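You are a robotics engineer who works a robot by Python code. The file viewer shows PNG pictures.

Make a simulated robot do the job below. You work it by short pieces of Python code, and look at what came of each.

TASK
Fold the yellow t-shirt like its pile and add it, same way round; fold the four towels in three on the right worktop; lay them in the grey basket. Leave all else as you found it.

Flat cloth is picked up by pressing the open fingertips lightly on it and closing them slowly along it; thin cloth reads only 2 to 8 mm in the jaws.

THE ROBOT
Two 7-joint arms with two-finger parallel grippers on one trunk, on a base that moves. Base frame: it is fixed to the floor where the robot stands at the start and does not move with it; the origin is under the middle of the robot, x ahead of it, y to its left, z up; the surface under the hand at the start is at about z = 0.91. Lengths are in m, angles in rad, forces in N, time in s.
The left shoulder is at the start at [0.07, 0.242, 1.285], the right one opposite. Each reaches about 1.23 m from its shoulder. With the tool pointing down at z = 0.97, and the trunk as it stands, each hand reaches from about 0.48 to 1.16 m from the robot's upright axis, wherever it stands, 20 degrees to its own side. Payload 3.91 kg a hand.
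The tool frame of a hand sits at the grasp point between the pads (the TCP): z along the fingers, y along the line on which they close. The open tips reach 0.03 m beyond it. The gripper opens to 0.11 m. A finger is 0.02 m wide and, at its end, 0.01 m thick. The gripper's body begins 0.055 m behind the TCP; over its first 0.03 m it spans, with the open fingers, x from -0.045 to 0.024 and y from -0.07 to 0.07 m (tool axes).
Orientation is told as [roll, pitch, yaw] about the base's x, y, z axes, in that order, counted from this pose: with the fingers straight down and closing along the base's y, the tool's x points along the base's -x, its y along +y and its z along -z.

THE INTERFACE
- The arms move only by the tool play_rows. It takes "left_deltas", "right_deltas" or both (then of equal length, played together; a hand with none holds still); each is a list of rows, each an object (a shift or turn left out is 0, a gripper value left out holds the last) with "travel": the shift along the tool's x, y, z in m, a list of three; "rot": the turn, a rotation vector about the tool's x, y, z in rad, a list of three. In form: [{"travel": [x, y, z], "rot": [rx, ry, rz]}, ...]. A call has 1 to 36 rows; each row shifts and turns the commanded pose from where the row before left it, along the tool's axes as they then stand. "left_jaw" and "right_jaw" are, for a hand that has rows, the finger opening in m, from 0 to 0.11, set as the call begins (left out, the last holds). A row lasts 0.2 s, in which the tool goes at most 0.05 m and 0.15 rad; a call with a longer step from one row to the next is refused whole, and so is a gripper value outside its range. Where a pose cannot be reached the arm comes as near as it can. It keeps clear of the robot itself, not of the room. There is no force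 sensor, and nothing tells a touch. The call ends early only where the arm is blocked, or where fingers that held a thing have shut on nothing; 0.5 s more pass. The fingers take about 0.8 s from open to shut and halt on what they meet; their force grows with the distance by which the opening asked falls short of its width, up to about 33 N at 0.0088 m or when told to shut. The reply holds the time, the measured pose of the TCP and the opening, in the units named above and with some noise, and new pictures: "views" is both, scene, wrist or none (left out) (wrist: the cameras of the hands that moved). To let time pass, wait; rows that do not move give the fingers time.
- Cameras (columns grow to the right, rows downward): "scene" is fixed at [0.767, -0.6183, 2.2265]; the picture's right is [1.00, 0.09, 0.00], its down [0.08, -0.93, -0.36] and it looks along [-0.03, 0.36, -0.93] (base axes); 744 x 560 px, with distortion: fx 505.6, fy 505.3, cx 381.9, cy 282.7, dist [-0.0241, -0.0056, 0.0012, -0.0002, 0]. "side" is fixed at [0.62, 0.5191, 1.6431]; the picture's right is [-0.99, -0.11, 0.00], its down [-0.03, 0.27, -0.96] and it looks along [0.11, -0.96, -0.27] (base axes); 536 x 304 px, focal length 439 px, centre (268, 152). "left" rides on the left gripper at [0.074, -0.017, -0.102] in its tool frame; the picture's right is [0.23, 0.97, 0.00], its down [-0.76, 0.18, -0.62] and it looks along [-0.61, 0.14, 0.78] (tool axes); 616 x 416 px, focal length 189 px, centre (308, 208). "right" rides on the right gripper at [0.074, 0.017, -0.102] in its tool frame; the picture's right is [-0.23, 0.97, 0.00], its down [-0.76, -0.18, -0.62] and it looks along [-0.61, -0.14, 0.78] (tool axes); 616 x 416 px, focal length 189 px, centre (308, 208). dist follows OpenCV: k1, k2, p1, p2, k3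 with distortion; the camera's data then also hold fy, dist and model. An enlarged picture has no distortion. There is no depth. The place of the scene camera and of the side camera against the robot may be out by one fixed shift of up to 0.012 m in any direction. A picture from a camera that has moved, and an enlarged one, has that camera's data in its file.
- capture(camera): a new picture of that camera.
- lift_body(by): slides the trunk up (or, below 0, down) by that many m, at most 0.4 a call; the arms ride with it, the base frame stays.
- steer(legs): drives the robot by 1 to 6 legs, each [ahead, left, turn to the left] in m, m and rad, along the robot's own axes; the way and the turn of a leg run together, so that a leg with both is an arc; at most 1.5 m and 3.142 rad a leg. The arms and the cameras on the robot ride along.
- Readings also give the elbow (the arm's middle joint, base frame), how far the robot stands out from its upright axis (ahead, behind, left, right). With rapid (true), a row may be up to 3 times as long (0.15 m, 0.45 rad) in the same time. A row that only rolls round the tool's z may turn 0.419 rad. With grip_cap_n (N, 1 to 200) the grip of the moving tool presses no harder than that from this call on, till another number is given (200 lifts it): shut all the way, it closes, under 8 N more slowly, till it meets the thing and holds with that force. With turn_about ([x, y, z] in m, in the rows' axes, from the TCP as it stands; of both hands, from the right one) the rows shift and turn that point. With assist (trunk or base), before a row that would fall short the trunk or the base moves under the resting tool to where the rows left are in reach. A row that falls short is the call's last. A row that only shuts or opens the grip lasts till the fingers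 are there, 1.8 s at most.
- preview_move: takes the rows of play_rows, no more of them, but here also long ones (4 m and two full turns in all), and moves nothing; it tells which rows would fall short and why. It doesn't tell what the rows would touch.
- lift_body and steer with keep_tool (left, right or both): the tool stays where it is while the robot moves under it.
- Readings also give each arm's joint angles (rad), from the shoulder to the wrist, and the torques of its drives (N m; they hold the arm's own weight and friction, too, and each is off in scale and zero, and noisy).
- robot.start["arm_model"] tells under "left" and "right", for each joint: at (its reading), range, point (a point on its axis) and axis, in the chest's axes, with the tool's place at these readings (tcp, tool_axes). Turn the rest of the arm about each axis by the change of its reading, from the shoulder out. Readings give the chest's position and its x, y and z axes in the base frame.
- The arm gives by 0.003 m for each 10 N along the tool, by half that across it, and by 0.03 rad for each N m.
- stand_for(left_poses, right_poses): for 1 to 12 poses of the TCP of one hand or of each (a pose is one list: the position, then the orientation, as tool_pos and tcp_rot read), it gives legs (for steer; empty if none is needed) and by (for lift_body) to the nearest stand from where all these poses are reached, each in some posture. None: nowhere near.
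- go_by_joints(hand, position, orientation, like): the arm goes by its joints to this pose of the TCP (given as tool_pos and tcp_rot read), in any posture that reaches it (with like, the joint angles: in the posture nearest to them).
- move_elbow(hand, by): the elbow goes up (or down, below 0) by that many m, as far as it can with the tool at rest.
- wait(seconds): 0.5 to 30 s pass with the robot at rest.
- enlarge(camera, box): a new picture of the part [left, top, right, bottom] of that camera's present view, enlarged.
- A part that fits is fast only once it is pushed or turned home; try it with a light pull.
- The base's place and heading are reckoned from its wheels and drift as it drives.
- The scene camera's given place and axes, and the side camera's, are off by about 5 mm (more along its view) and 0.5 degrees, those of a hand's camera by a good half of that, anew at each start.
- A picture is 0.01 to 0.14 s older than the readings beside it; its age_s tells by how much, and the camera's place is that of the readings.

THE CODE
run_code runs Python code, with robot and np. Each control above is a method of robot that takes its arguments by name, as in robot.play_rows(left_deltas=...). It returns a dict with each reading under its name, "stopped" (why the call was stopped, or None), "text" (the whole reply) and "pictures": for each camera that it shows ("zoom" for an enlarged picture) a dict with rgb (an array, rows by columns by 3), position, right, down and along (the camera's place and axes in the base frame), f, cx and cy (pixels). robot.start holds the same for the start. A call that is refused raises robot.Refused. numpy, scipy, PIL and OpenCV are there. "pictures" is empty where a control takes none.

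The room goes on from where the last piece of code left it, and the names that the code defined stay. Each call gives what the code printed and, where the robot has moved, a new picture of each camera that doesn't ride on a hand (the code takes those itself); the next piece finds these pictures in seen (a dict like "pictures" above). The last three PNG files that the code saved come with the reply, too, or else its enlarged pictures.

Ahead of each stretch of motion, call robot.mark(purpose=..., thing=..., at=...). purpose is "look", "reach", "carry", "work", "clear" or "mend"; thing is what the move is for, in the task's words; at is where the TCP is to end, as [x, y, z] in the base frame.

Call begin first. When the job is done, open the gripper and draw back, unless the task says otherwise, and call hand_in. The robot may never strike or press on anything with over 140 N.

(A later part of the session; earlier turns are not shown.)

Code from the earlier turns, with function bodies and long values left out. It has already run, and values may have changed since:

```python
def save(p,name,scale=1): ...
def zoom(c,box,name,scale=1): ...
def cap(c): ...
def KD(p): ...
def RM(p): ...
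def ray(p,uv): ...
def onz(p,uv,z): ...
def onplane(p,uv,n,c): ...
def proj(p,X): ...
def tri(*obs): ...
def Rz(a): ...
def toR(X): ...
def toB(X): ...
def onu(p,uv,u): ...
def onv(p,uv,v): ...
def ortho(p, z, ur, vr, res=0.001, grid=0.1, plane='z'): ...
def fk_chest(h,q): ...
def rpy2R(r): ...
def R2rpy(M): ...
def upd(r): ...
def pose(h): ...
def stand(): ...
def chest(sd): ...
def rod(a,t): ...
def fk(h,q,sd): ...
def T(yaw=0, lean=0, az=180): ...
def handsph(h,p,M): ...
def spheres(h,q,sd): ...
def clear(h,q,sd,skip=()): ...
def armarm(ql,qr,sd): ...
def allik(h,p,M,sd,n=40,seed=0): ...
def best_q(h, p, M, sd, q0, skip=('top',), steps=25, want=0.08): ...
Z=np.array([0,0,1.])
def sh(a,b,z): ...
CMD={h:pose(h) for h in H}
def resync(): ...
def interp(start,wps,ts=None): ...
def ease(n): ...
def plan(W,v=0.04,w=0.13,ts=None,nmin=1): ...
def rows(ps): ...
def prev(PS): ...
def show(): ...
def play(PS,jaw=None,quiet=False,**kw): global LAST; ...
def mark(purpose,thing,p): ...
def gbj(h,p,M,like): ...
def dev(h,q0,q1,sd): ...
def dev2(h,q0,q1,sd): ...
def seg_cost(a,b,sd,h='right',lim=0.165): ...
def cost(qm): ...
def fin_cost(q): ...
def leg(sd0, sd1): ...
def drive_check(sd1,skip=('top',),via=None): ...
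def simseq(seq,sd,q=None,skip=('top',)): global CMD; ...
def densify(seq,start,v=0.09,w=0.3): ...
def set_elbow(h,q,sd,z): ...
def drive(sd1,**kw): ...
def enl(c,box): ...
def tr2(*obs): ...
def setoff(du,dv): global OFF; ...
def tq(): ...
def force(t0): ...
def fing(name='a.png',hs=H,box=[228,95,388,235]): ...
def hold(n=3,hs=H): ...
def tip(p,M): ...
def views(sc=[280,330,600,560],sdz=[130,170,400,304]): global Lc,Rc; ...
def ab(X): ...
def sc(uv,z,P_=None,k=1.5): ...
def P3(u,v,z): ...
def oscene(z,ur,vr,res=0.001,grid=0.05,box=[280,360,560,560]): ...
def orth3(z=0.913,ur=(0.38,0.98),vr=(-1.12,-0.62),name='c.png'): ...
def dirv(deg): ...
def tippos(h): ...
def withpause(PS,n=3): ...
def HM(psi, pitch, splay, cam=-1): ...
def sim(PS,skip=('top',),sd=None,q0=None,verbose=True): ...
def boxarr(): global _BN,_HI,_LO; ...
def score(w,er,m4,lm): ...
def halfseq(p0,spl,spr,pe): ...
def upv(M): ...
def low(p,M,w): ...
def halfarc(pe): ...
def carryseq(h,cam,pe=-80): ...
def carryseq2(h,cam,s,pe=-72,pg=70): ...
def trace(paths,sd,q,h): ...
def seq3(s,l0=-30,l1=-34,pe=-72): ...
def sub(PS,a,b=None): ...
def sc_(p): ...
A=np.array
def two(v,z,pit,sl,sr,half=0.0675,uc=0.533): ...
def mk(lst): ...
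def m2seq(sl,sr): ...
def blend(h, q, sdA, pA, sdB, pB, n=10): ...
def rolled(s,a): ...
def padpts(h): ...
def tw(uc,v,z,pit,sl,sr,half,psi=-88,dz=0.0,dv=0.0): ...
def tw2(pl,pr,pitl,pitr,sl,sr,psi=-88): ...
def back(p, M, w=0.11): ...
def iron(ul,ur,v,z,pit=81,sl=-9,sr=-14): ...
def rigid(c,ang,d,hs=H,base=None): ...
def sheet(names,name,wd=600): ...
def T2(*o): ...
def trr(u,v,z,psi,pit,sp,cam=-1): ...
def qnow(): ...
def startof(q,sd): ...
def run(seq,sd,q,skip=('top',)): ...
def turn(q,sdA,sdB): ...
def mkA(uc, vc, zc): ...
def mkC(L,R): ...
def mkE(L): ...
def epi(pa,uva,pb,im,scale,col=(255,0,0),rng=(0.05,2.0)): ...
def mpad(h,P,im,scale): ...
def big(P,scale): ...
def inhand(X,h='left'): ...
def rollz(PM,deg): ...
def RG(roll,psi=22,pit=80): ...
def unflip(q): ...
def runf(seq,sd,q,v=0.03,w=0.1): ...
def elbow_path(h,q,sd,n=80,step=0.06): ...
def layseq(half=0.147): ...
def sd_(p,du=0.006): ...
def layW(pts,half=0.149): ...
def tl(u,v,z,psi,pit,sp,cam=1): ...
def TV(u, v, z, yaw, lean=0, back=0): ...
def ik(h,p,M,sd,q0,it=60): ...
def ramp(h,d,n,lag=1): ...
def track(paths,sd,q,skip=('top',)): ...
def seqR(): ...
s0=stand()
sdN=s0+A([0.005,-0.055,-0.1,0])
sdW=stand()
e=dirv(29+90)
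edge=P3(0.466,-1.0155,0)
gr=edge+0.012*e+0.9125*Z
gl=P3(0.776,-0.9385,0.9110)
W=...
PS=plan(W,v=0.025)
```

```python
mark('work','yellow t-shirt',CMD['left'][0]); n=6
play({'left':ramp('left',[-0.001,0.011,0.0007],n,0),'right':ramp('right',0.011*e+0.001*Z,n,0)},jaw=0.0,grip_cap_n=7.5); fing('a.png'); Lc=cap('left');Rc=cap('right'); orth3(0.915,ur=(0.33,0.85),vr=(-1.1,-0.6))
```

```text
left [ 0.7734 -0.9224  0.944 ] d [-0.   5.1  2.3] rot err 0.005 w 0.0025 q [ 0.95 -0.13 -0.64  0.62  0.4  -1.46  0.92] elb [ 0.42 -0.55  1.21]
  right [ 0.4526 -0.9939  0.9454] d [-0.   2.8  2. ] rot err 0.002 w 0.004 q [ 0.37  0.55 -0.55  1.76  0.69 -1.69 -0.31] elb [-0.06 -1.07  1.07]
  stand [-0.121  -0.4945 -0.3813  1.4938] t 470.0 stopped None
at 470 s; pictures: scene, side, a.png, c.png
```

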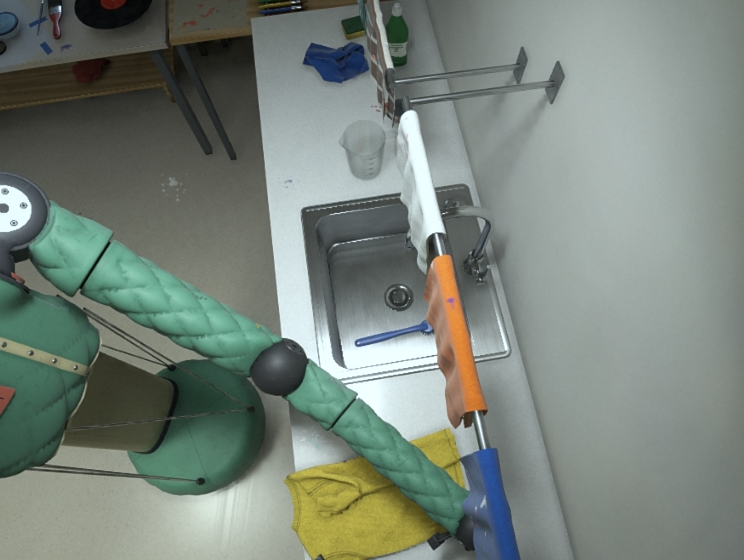

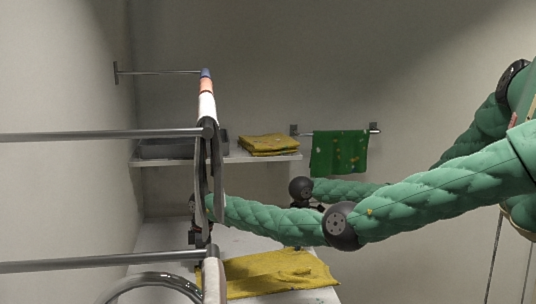

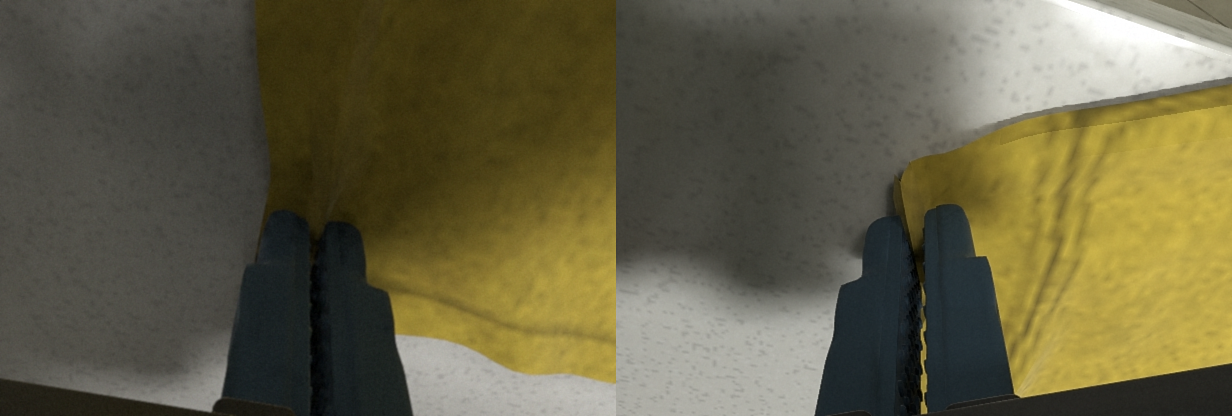

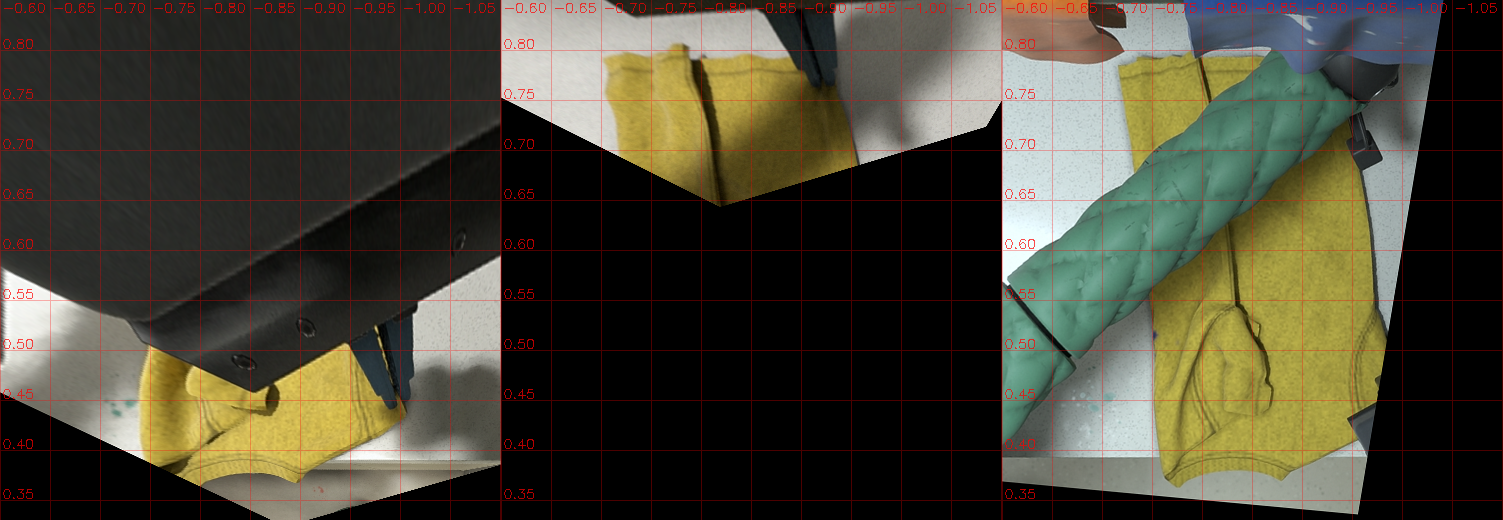

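```python
Wl=[TV(0.775,-0.920,0.926,4,2,5),TV(0.774,-0.902,0.947,4,8,7),TV(0.772,-0.878,0.955,4,14,8),TV(0.770,-0.852,0.945,4,21,9),TV(0.769,-0.839,0.929,4,26,10)]
Wr=[TV(0.455,-0.990,0.935,25,3,8),TV(0.453,-0.965,0.970,16,10,12),TV(0.450,-0.922,0.985,6,18,14),TV(0.447,-0.880,0.970,-3,27,15),TV(0.445,-0.858,0.944,-8,34,15)]
PS=withpause(plan({'left':Wl,'right':Wr},v=0.024,w=0.1),1); sim(PS); mark('work','yellow t-shirt',Wr[-1][0]); play(PS,jaw=0.0,grip_cap_n=25); views(); orth3(0.918,ur=(0.33,0.85),vr=(-1.05,-0.65))
```

```text
sim left n 12 err 0.000 [ 0.63  0.09 -0.49  1.21  0.54 -1.29  0.9 ] elb [ 0.38 -0.39  1.08] (0.21, 'q2', 0) [('top*', (0.066, 12)), ('blue', (0.131, 7)), ('orange', (0.138, 7))]
 sim right n 12 err 0.000 [ 0.3   0.38 -0.81  1.96 -0.18 -1.85  0.4 ] elb [-0.04 -0.97  1.01] (0.16, 'q6', 12) [('top*', (0.067, 12)), ('shelf', (0.069, 1)), ('pile', (0.079, 1))]
 arms 0.137
  left [ 0.764  -0.8214  0.9574] d [0.2 4.6 1.8] rot err 0.002 w 0.0022 q [ 0.63  0.11 -0.49  1.23  0.55 -1.29  0.91] elb [ 0.37 -0.39  1.08]
  right [ 0.4374 -0.8382  0.9693] d [0.2 3.6 1.3] rot err 0.004 w 0.0036 q [ 0.3   0.37 -0.82  1.96 -0.18 -1.86  0.4 ] elb [-0.05 -0.97  1.01]
  stand [-0.121  -0.4945 -0.3813  1.4939] t 473.6 stopped None
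at 474 s; pictures: scene, side, a.png, b.png, c.png
```

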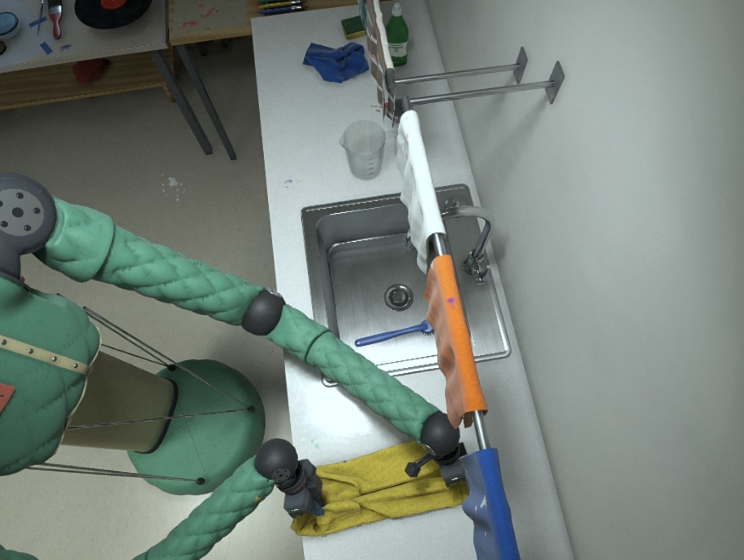

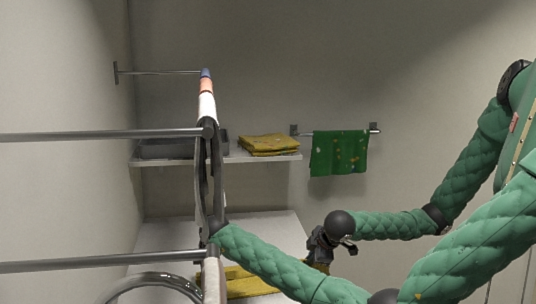

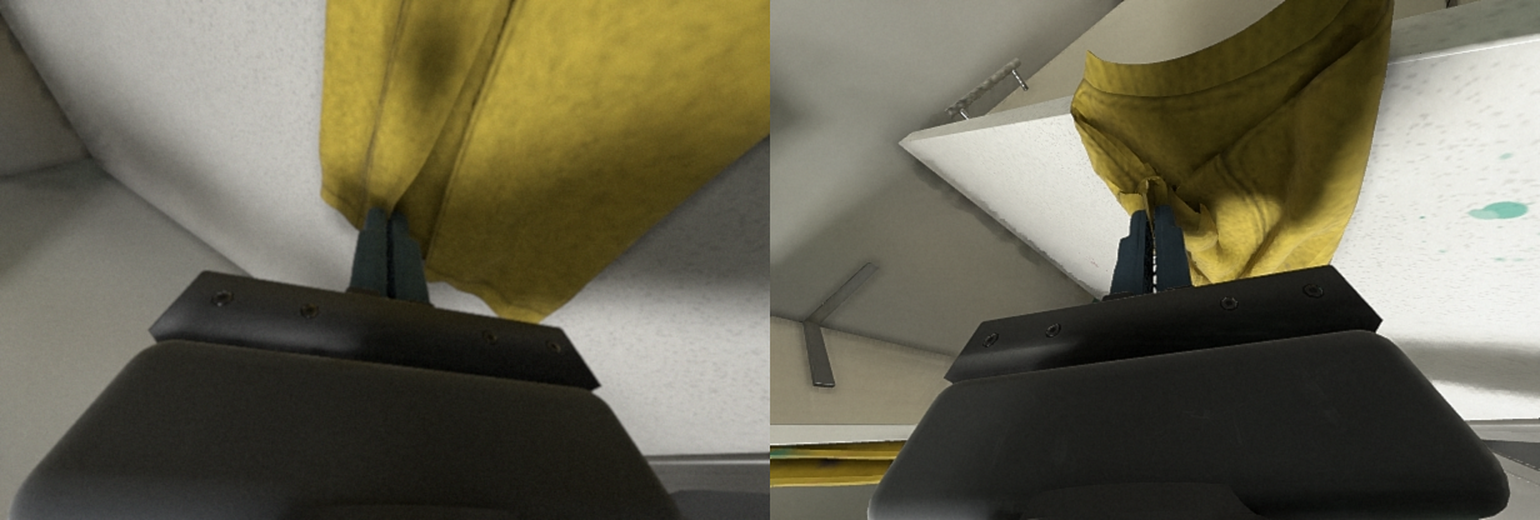

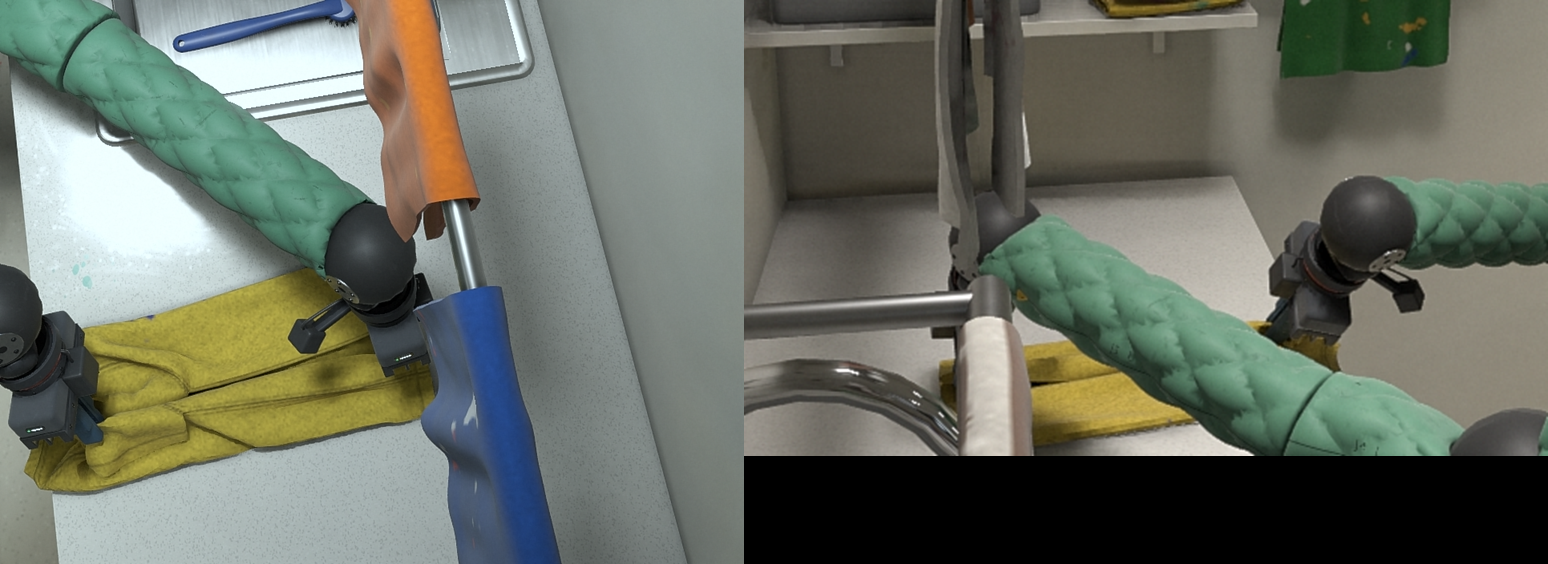

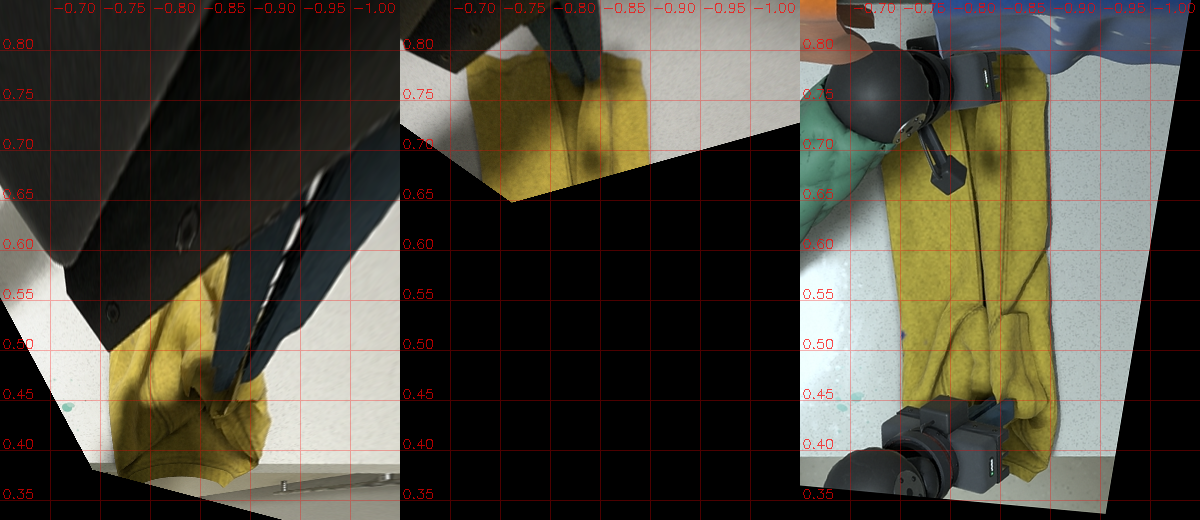

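```python
fing('a.png',box=[210,40,420,230])
Zc=zoom('scene',[280,440,470,550],'b.png',2)
```

```text
at 474 s; pictures: a.png, b.png
```

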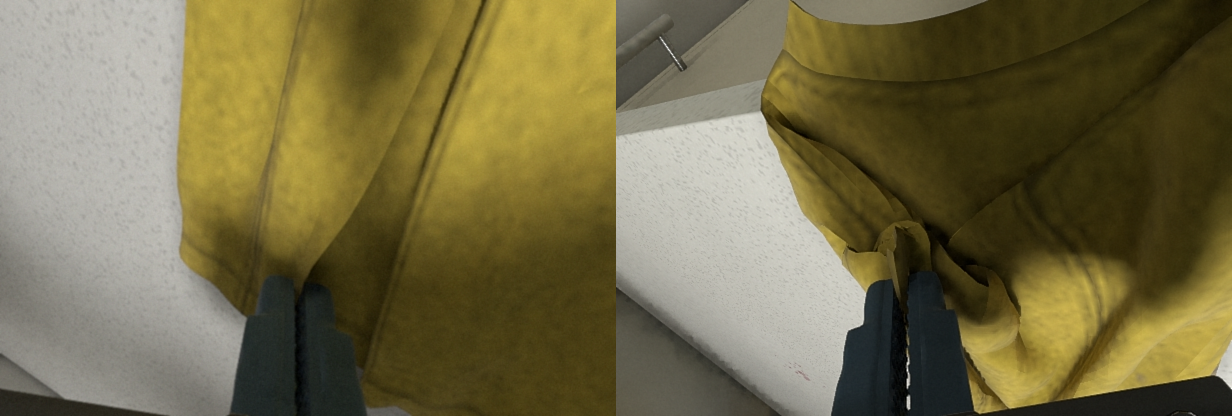

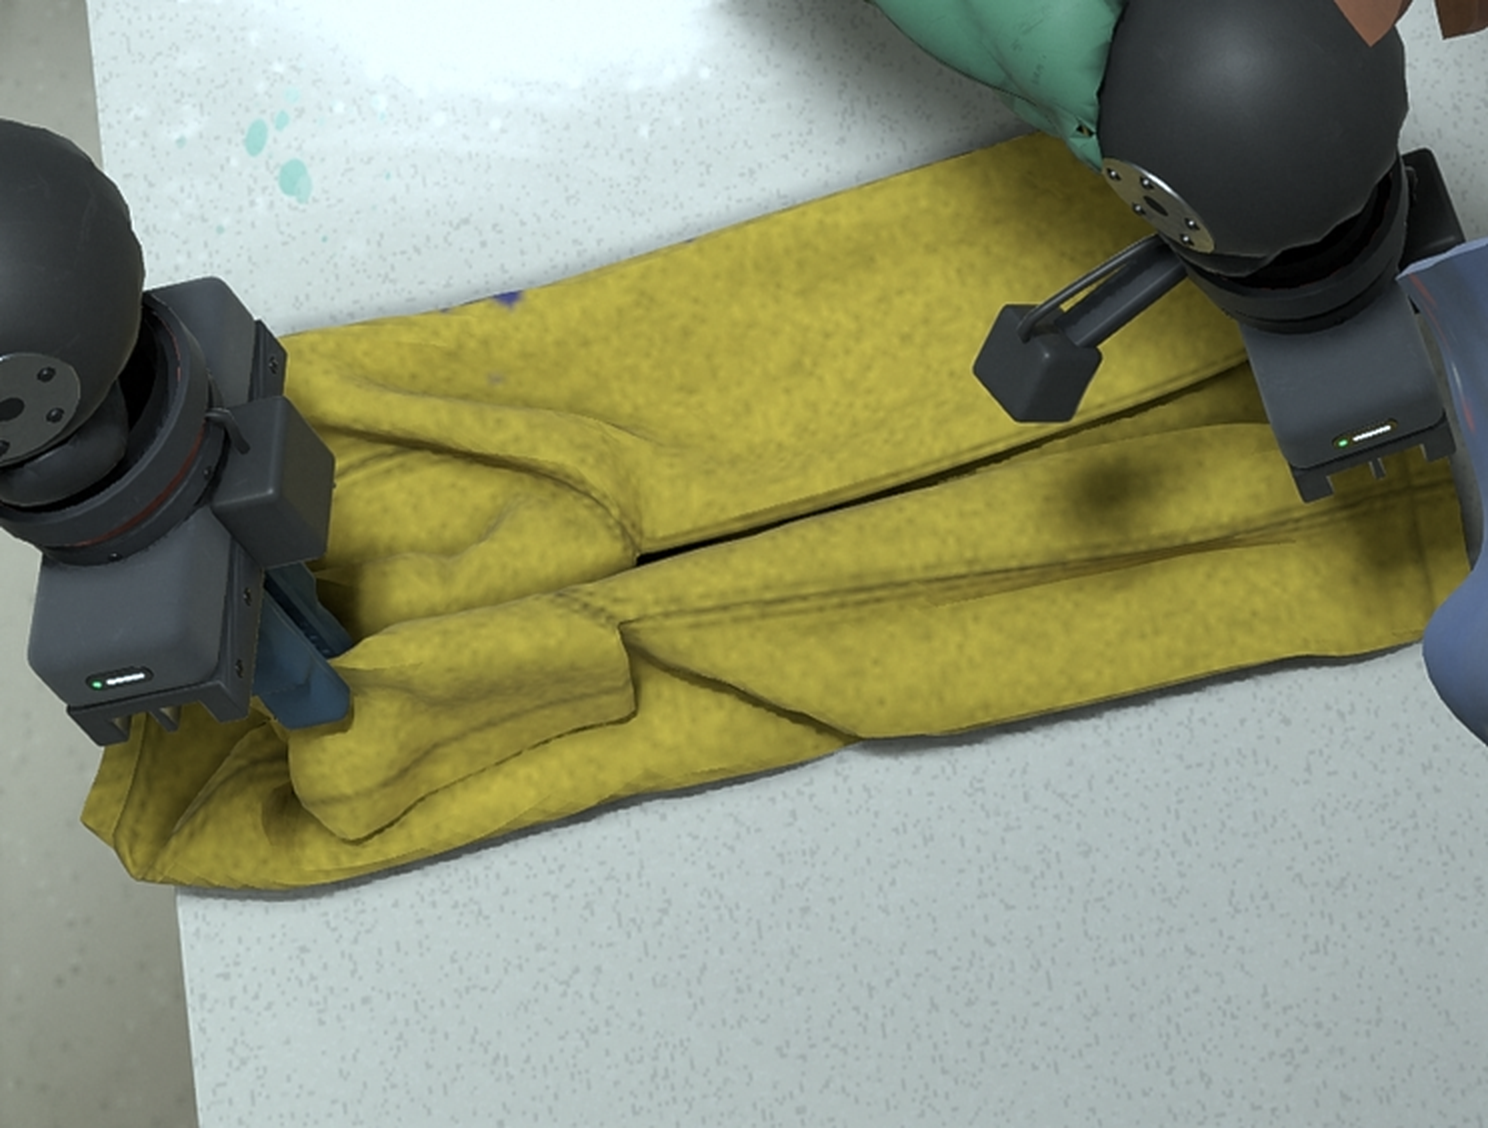

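```python
Wl=[TV(0.769,-0.834,0.938,4,24,10),TV(0.765,-0.822,0.965,0,18,10),tip(P3(0.73,-0.80,1.0),T(-15,20,120))]
Wr=[TV(0.445,-0.853,0.952,-8,32,15),TV(0.443,-0.845,0.978,0,22,15),tip(P3(0.42,-0.86,1.01),T(15,20,160))]
PS=withpause(plan({'left':Wl,'right':Wr},v=0.025,w=0.13),3); sim(PS); mark('clear','yellow t-shirt',Wr[-1][0]); play(PS,jaw=0.036,grip_cap_n=200)
views(); orth3(0.918,ur=(0.33,0.85),vr=(-1.05,-0.65))
```

```text
sim left n 9 err 0.000 [ 0.66  0.21 -0.62  1.43  0.56 -1.52  0.71] elb [ 0.4  -0.34  1.09] (0.31, 'q2', 0) [('top*', (0.066, 3)), ('orange', (0.092, 9)), ('blue', (0.099, 9))]
 sim right n 9 err 0.000 [ 0.27  0.48 -0.6   2.14  0.35 -1.76  0.11] elb [-0.08 -1.02  1.03] (0.14, 'q6', 5) [('top*', (0.067, 0)), ('shelf', (0.203, 9)), ('pile', (0.207, 9))]
 arms 0.137
  left [ 0.7246 -0.7867  1.0297] d [-0.3  4.4  1.5] rot err 0.008 w 0.0362 q [ 0.66  0.22 -0.61  1.45  0.57 -1.52  0.71] elb [ 0.4  -0.33  1.09]
  right [ 0.4091 -0.8522  1.0402] d [-1.2  4.3  2. ] rot err 0.007 w 0.0355 q [ 0.26  0.46 -0.6   2.15  0.33 -1.78  0.11] elb [-0.08 -1.01  1.03]
  stand [-0.121  -0.4945 -0.3813  1.4939] t 476.9 stopped None
at 477 s; pictures: scene, side, a.png, b.png, c.png
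```

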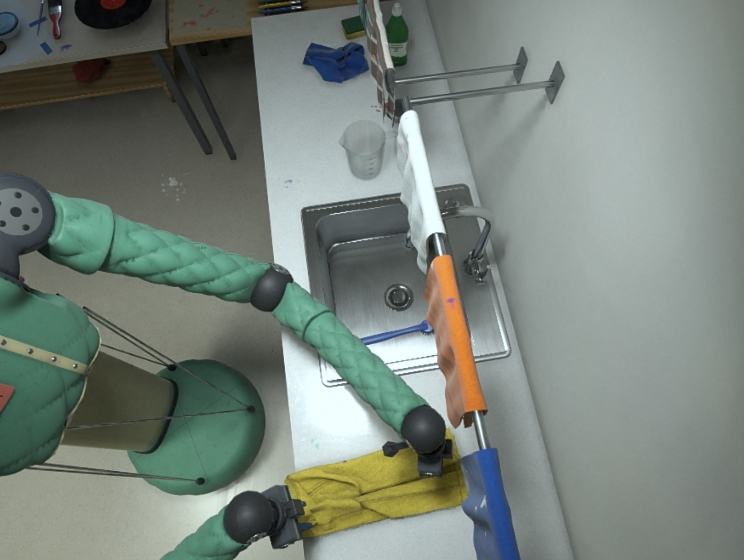

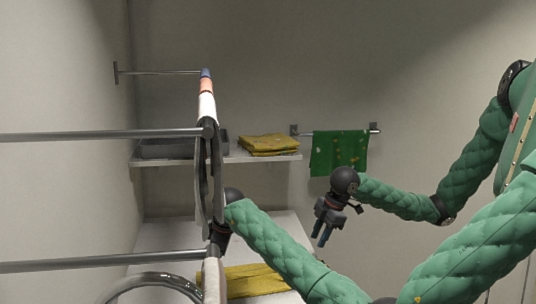

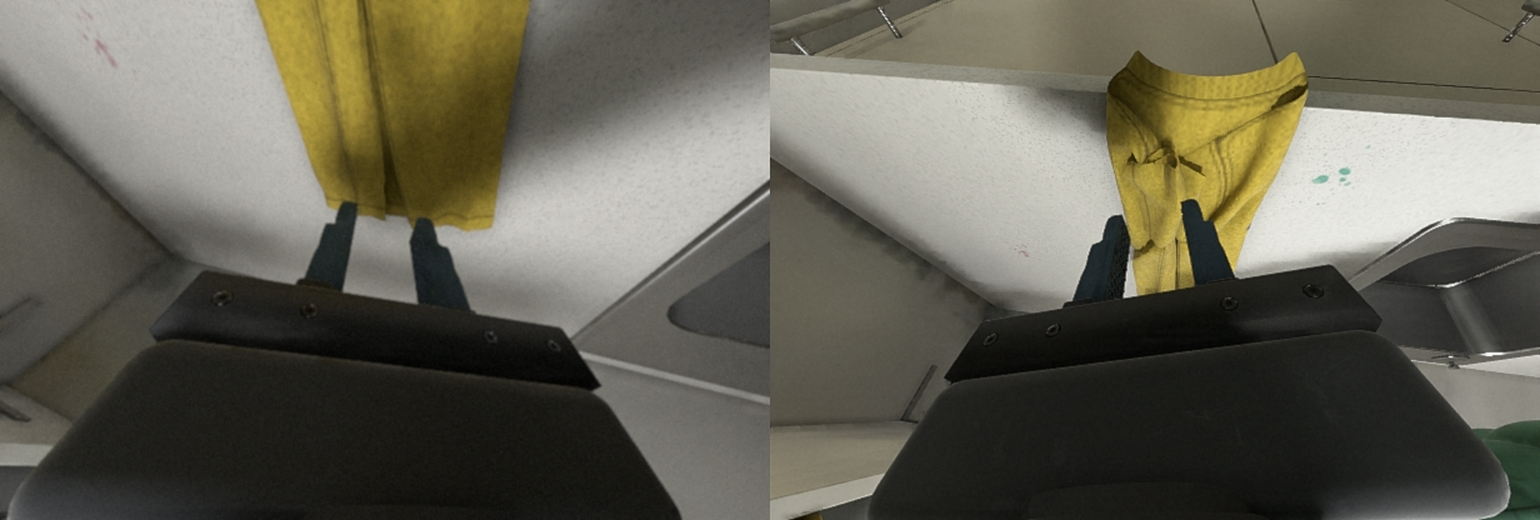

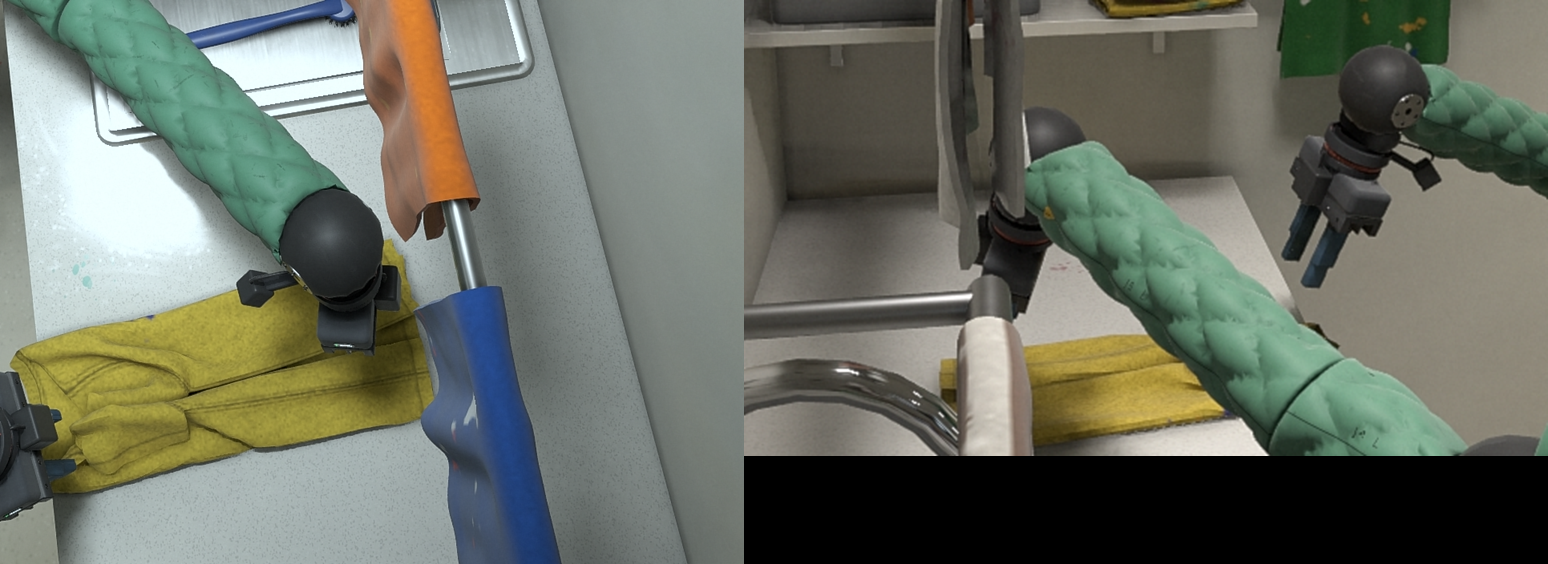

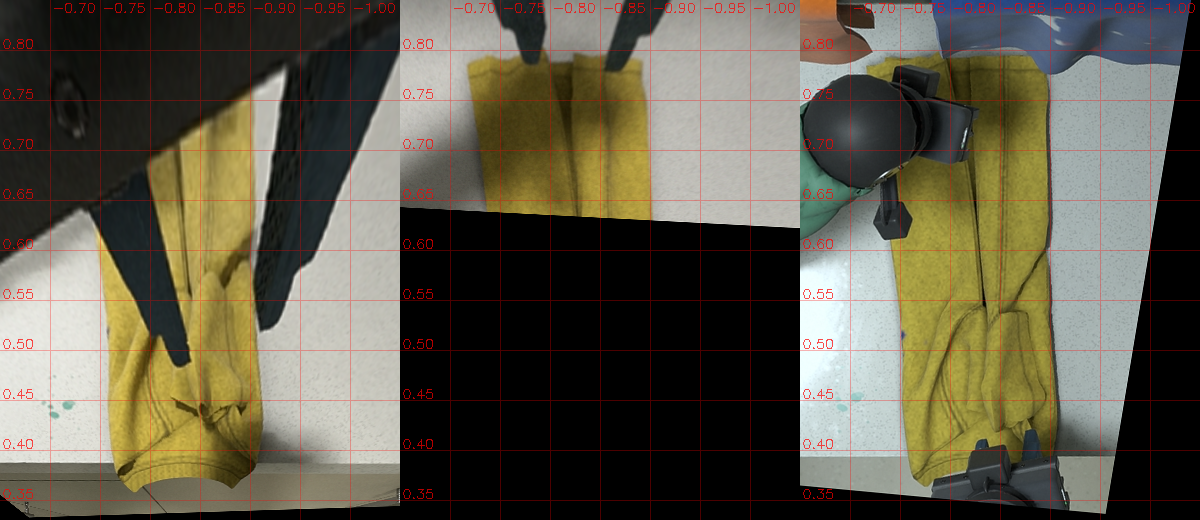

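```python
Zr=zoom('right',[230,30,460,230],'a.png',2.2)
Zc=zoom('scene',[280,455,390,545],'b.png',1.6); Sc=sc_(Zc)
```

```text
at 477 s; pictures: a.png, b.png
```

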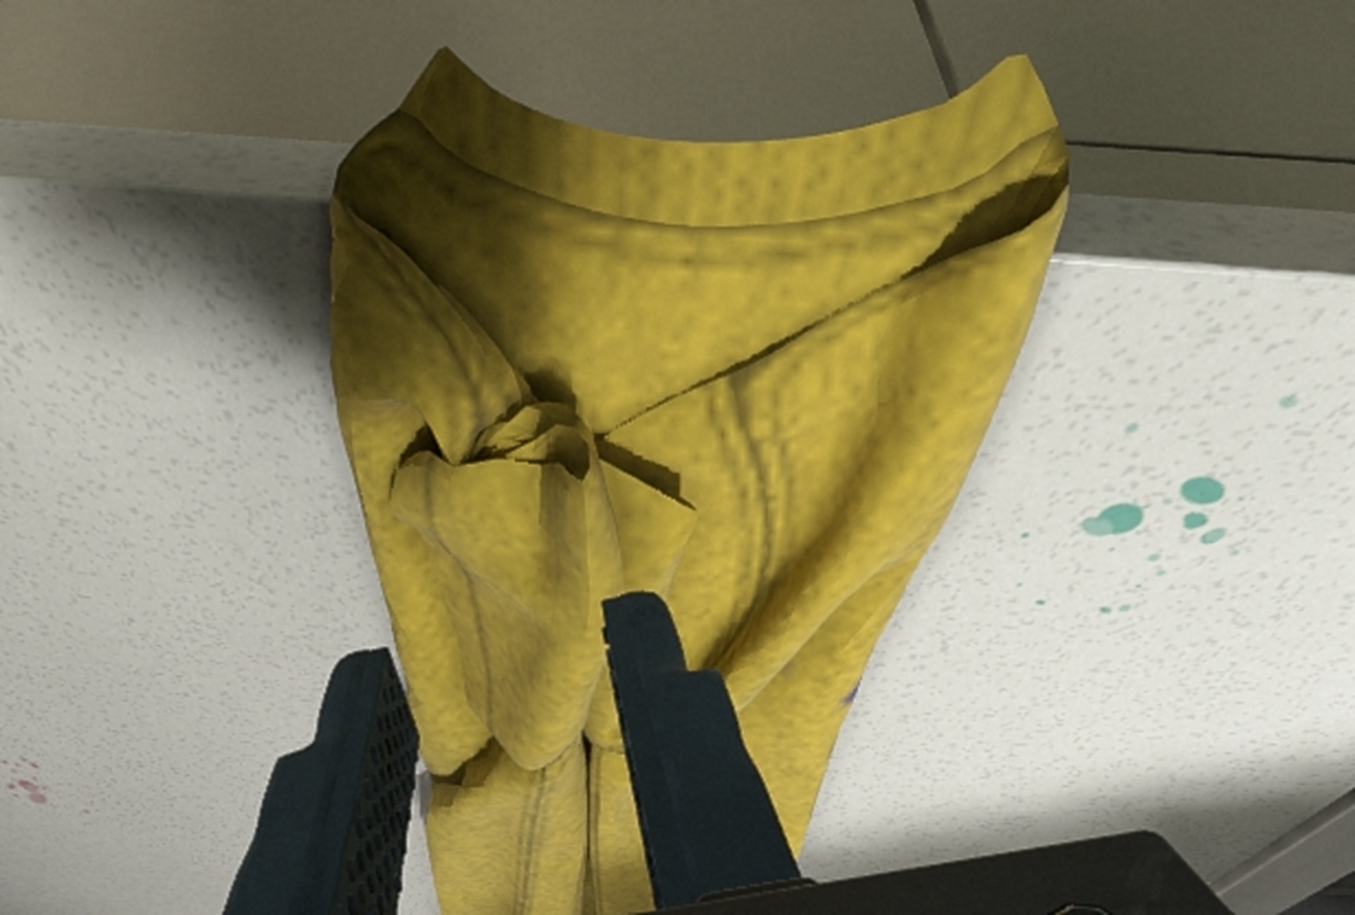

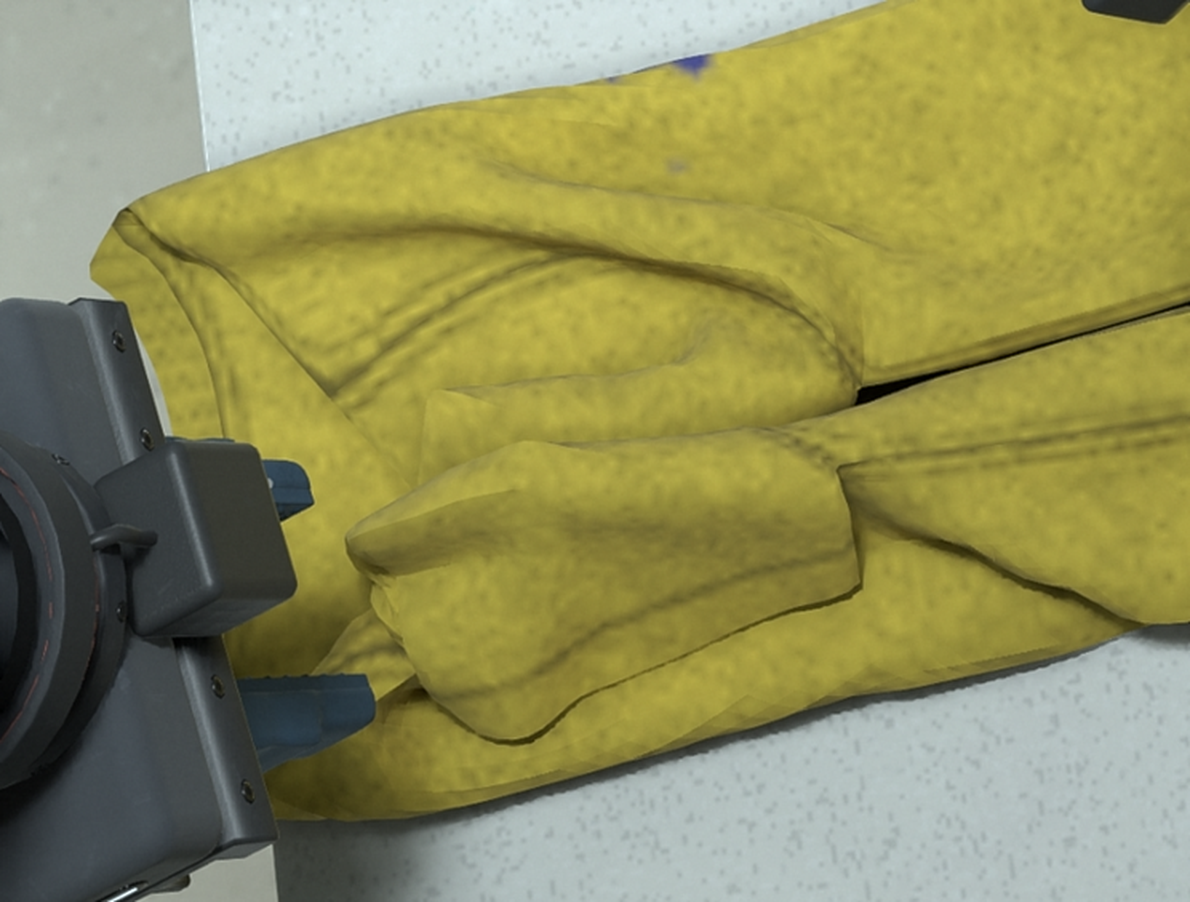

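```python
for nm,a,b in (('ridge tip',(560,405),(348,545)),('armpit',(540,768),(838,468)),('L flap',(697,510),(428,392)),('L neck',(1022,55),(90,265)),('L fold',(1068,160),(128,205))):
    print(nm,T2((Zr,A(a)/2.2),(Sc,A(b)/1.6)))
for uv in ((445,47),(335,195),(1022,55),(1068,165)): print(uv,toR(onz(Zr,A(uv)/2.2,0.916)).round(3))
print('edge',toR(onz(Zr,A((100,182))/2.2,0.9108)).round(3),toR(onz(Zr,A((1250,268))/2.2,0.9108)).round(3))
vl,vr=-0.778,-0.885
seq=[('pat',{'left':[tip(P3(0.60,-0.775,0.99),T(-55,27,105)),tl(0.50,-0.783,0.95,4,0,28),tl(0.50,-0.785,0.92,4,0,28)],'right':[tip(P3(0.45,-0.86,0.99),T(55,12,200)),trr(0.475,-0.858,0.955,4,3,-10),trr(0.475,-0.856,0.923,4,3,-10)]}),
 ('toclamp',{'left':[tl(0.47,-0.778,0.965,4,15,26),tl(0.365,vl,0.955,4,45,22),tl(0.335,vl,0.915,4,60,20)],'right':[trr(0.45,-0.865,0.968,4,18,-10),trr(0.365,vr,0.955,4,45,-6),trr(0.335,vr,0.915,4,60,-4)]}),
 ('clamp',{'left':[tl(0.383,vl,0.91,4,62,20)],'right':[trr(0.383,vr,0.91,4,62,-4)]}),
 ('half',{'left':[tl(0.44,vl,1.04,4,42,20),tl(0.58,vl+0.015,1.08,4,12,20),tl(0.765,vl+0.03,0.94,4,-15,20)],'right':[trr(0.44,vr,1.04,4,42,-4),trr(0.58,vr+0.015,1.08,4,12,-4),trr(0.765,vr+0.03,0.94,4,-15,-4)]})]
q=simseq(seq,sdW)
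```

```text
ridge tip (array([ 0.42 , -0.851,  0.93 ]), array([0.0052, 0.0052]))
armpit (array([ 0.538, -0.851,  0.946]), array([0.0033, 0.0033]))
L flap (array([ 0.444, -0.819,  0.93 ]), array([0.0026, 0.0026]))
L neck (array([ 0.362, -0.776,  0.9  ]), array([0.0024, 0.0024]))
L fold (array([ 0.374, -0.764,  0.91 ]), array([0.0021, 0.0021]))
(445, 47) [ 0.362 -0.882  0.916]
(335, 195) [ 0.387 -0.906  0.916]
(1022, 55) [ 0.359 -0.783  0.916]
(1068, 165) [ 0.374 -0.767  0.916]
edge [ 0.39  -0.959  0.911] [ 0.391 -0.722  0.911]
pat
 sim left n 12 err 0.000 [ 0.49  0.44 -0.93  1.81  0.73 -1.26 -0.17] elb [ 0.36 -0.2   1.06] (0.46, 'q2', 0) [('top*', (0.071, 12)), ('orange', (0.089, 0)), ('blue', (0.099, 0))]
 sim right n 12 err 0.000 [ 0.54  0.56 -0.86  1.78  0.9  -1.59 -1.18] elb [ 0.01 -1.09  1.1 ] (0.23, 'q6', 0) [('top*', (0.09, 12)), ('shelf', (0.122, 10)), ('pile', (0.127, 10))]
 arms 0.044
toclamp
 sim left n 9 err 0.000 [ 0.39  0.35 -1.45  1.96 -0.66 -1.58  0.11] elb [ 0.28 -0.23  1.01] (0.42, 'q6', 9) [('top*', (0.071, 0)), ('jug', (0.164, 2)), ('tap', (0.265, 0))]
 sim right n 9 err 0.000 [-0.2   0.79 -0.53  2.12  0.1  -0.47 -1.04] elb [-0.32 -1.07  1.1 ] (0.33, 'q4', 6) [('top*', (0.09, 0)), ('shelf', (0.132, 1)), ('pile', (0.138, 1))]
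 arms 0.049
clamp
 sim left n 1 err 0.000 [ 0.43  0.37 -1.43  1.92 -0.65 -1.52  0.12] elb [ 0.3  -0.23  1.02] (0.42, 'q6', 0) [('top*', (0.078, 1)), ('jug', (0.223, 1)), ('tap', (0.368, 1))]
 sim right n 1 err 0.000 [-0.11  0.74 -0.58  2.05  0.11 -0.46 -1.06] elb [-0.28 -1.07  1.08] (0.39, 'q4', 0) [('top*', (0.084, 1)), ('wallR', (0.218, 0)), ('green', (0.266, 1))]
 arms 0.051
half
 sim left n 15 err 0.000 [ 0.77  0.27 -0.65  1.11  1.03 -1.53 -0.65] elb [ 0.45 -0.33  1.13] (0.37, 'q6', 5) [('orange', (0.051, 11)), ('top*', (0.077, 1)), ('blue', (0.092, 11))]
 sim right n 15 err 0.000 [ 1.09 -0.04 -0.99  0.52  0.91 -1.67 -1.55] elb [ 0.33 -0.88  1.26] (0.23, 'q6', 11) [('blue', (0.037, 11)), ('pile', (0.072, 11)), ('shelf', (0.074, 10))]
 arms 0.051
at 477 s; pictures: none, as the robot has not moved
```

```python
W={'left':[tip(P3(0.60,-0.772,0.995),T(-55,27,105)),tl(0.492,-0.780,0.955,-8,0,29),tl(0.49,-0.783,0.9205,-8,0,29)],'right':[tip(P3(0.45,-0.86,0.995),T(55,12,200)),trr(0.482,-0.856,0.965,4,2,-11),trr(0.482,-0.854,0.9215,4,0,-11)]}
PS=plan(W,v=0.04,w=0.145); sim(PS); mark('work','yellow t-shirt: pat the sleeves flat',W['right'][-1][0]); play(PS,jaw=0.056); fing('a.png',box=[180,40,440,240])
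```

```text
sim left n 13 err 0.000 [ 0.52  0.46 -0.95  1.79  0.86 -1.25 -0.39] elb [ 0.37 -0.2   1.07] (0.45, 'q2', 0) [('top*', (0.069, 13)), ('orange', (0.092, 0)), ('blue', (0.098, 0))]
 sim right n 13 err 0.000 [ 0.56  0.54 -0.85  1.73  0.94 -1.63 -1.19] elb [ 0.02 -1.08  1.1 ] (0.24, 'q6', 0) [('top*', (0.091, 13)), ('shelf', (0.115, 11)), ('pile', (0.121, 11))]
 arms 0.042
  left [ 0.4915 -0.7645  0.9482] d [-0.5  4.1  1.5] rot err 0.006 w 0.0561 q [ 0.5   0.47 -0.93  1.81  0.86 -1.25 -0.4 ] elb [ 0.35 -0.19  1.07]
  right [ 0.4812 -0.8552  0.9533] d [-1.2  4.5  2.4] rot err 0.006 w 0.0555 q [ 0.56  0.53 -0.86  1.74  0.93 -1.64 -1.18] elb [ 0.02 -1.08  1.1 ]
  stand [-0.121  -0.4945 -0.3813  1.4934] t 480.0 stopped None
at 480 s; pictures: scene, side, a.png
```

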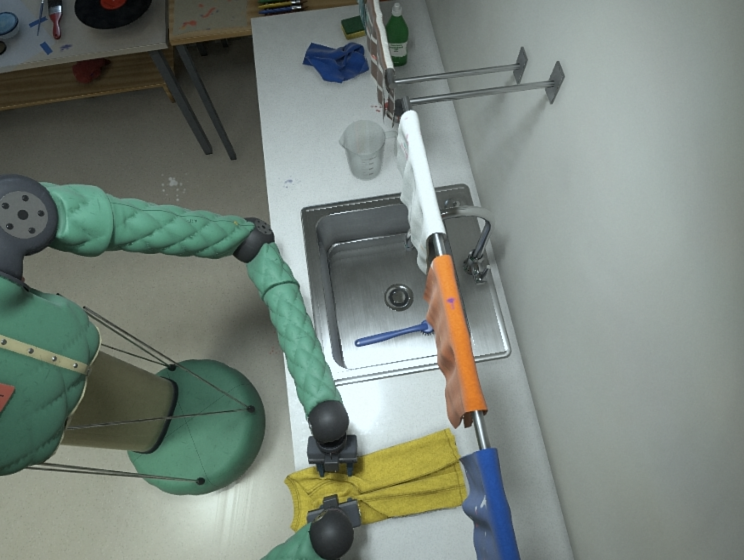

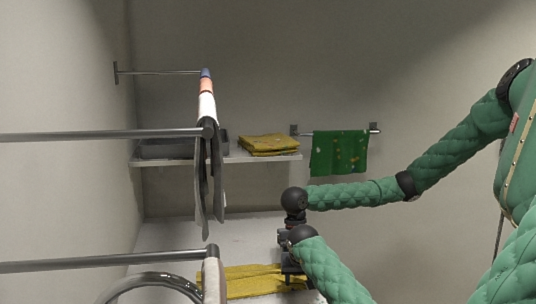

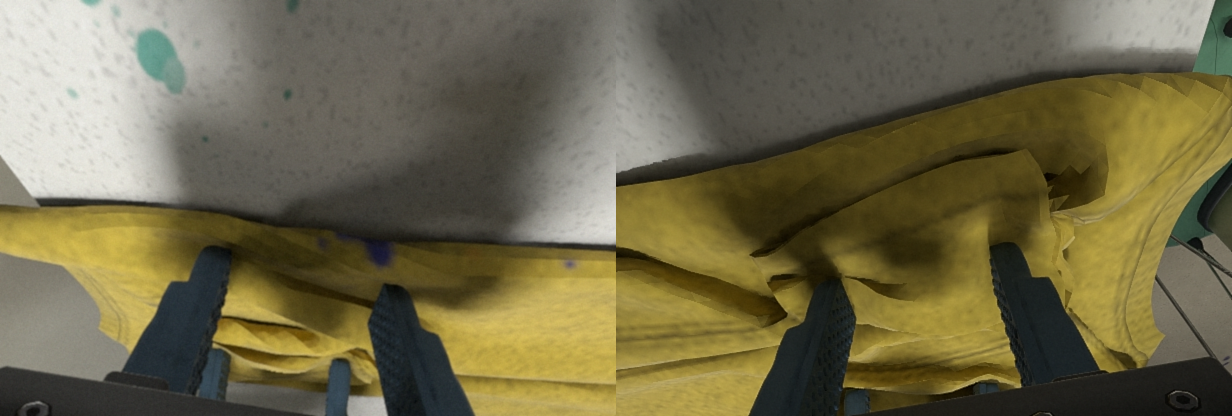

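```python
play({'left':ramp('left',[0,0,-0.005],1,0),'right':ramp('right',[0,0,-0.006],1,0)})
vl,vr=-0.783,-0.889
W={'left':[tl(0.485,-0.782,0.96,-6,4,28),tl(0.43,-0.781,0.98,0,25,25),tl(0.355,vl,0.96,4,48,21),tl(0.333,vl,0.918,4,60,19)],'right':[trr(0.478,-0.857,0.96,4,4,-11),trr(0.43,-0.872,0.98,4,25,-8),trr(0.355,vr,0.96,4,48,-6),trr(0.333,vr,0.918,4,60,-5)]}
PS=plan(W,v=0.035,w=0.14); sim(PS); mark('reach','yellow t-shirt',W['right'][-1][0]); play(PS,jaw=0.056); views(); fing('c.png',box=[200,60,420,240])
```

```text
left [ 0.4915 -0.7646  0.9452] d [-0.5  4.   3.5] rot err 0.007 w 0.0561 q [ 0.5   0.46 -0.93  1.8   0.86 -1.24 -0.4 ] elb [ 0.35 -0.19  1.07]
  right [ 0.4816 -0.855   0.9506] d [-0.8  4.7  5.7] rot err 0.006 w 0.0554 q [ 0.56  0.53 -0.86  1.74  0.92 -1.64 -1.18] elb [ 0.02 -1.08  1.1 ]
  stand [-0.121  -0.4945 -0.3813  1.4935] t 480.7 stopped None
 sim left n 10 err 0.000 [ 0.37  0.33 -1.43  1.95 -0.67 -1.6   0.08] elb [ 0.27 -0.24  1.01] (0.41, 'q4', 6) [('top*', (0.064, 0)), ('jug', (0.157, 2)), ('orange', (0.25, 1))]
 sim right n 10 err 0.000 [-0.2   0.81 -0.53  2.13  0.14 -0.46 -1.06] elb [-0.32 -1.08  1.11] (0.32, 'q4', 8) [('top*', (0.085, 0)), ('shelf', (0.122, 2)), ('pile', (0.125, 2))]
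 arms 0.042
  left [ 0.3077 -0.7717  0.9336] d [-0.2  3.3  1.4] rot err 0.003 w 0.0563 q [ 0.36  0.34 -1.41  1.96 -0.67 -1.58  0.08] elb [ 0.26 -0.23  1.01]
  right [ 0.3061 -0.8898  0.9354] d [-1.2  3.6  2.5] rot err 0.009 w 0.0556 q [-0.19  0.8  -0.55  2.13  0.13 -0.48 -1.06] elb [-0.33 -1.08  1.11]
  stand [-0.121  -0.4945 -0.3813  1.4934] t 483.1 stopped None
at 483 s; pictures: scene, side, a.png, b.png, c.png
```

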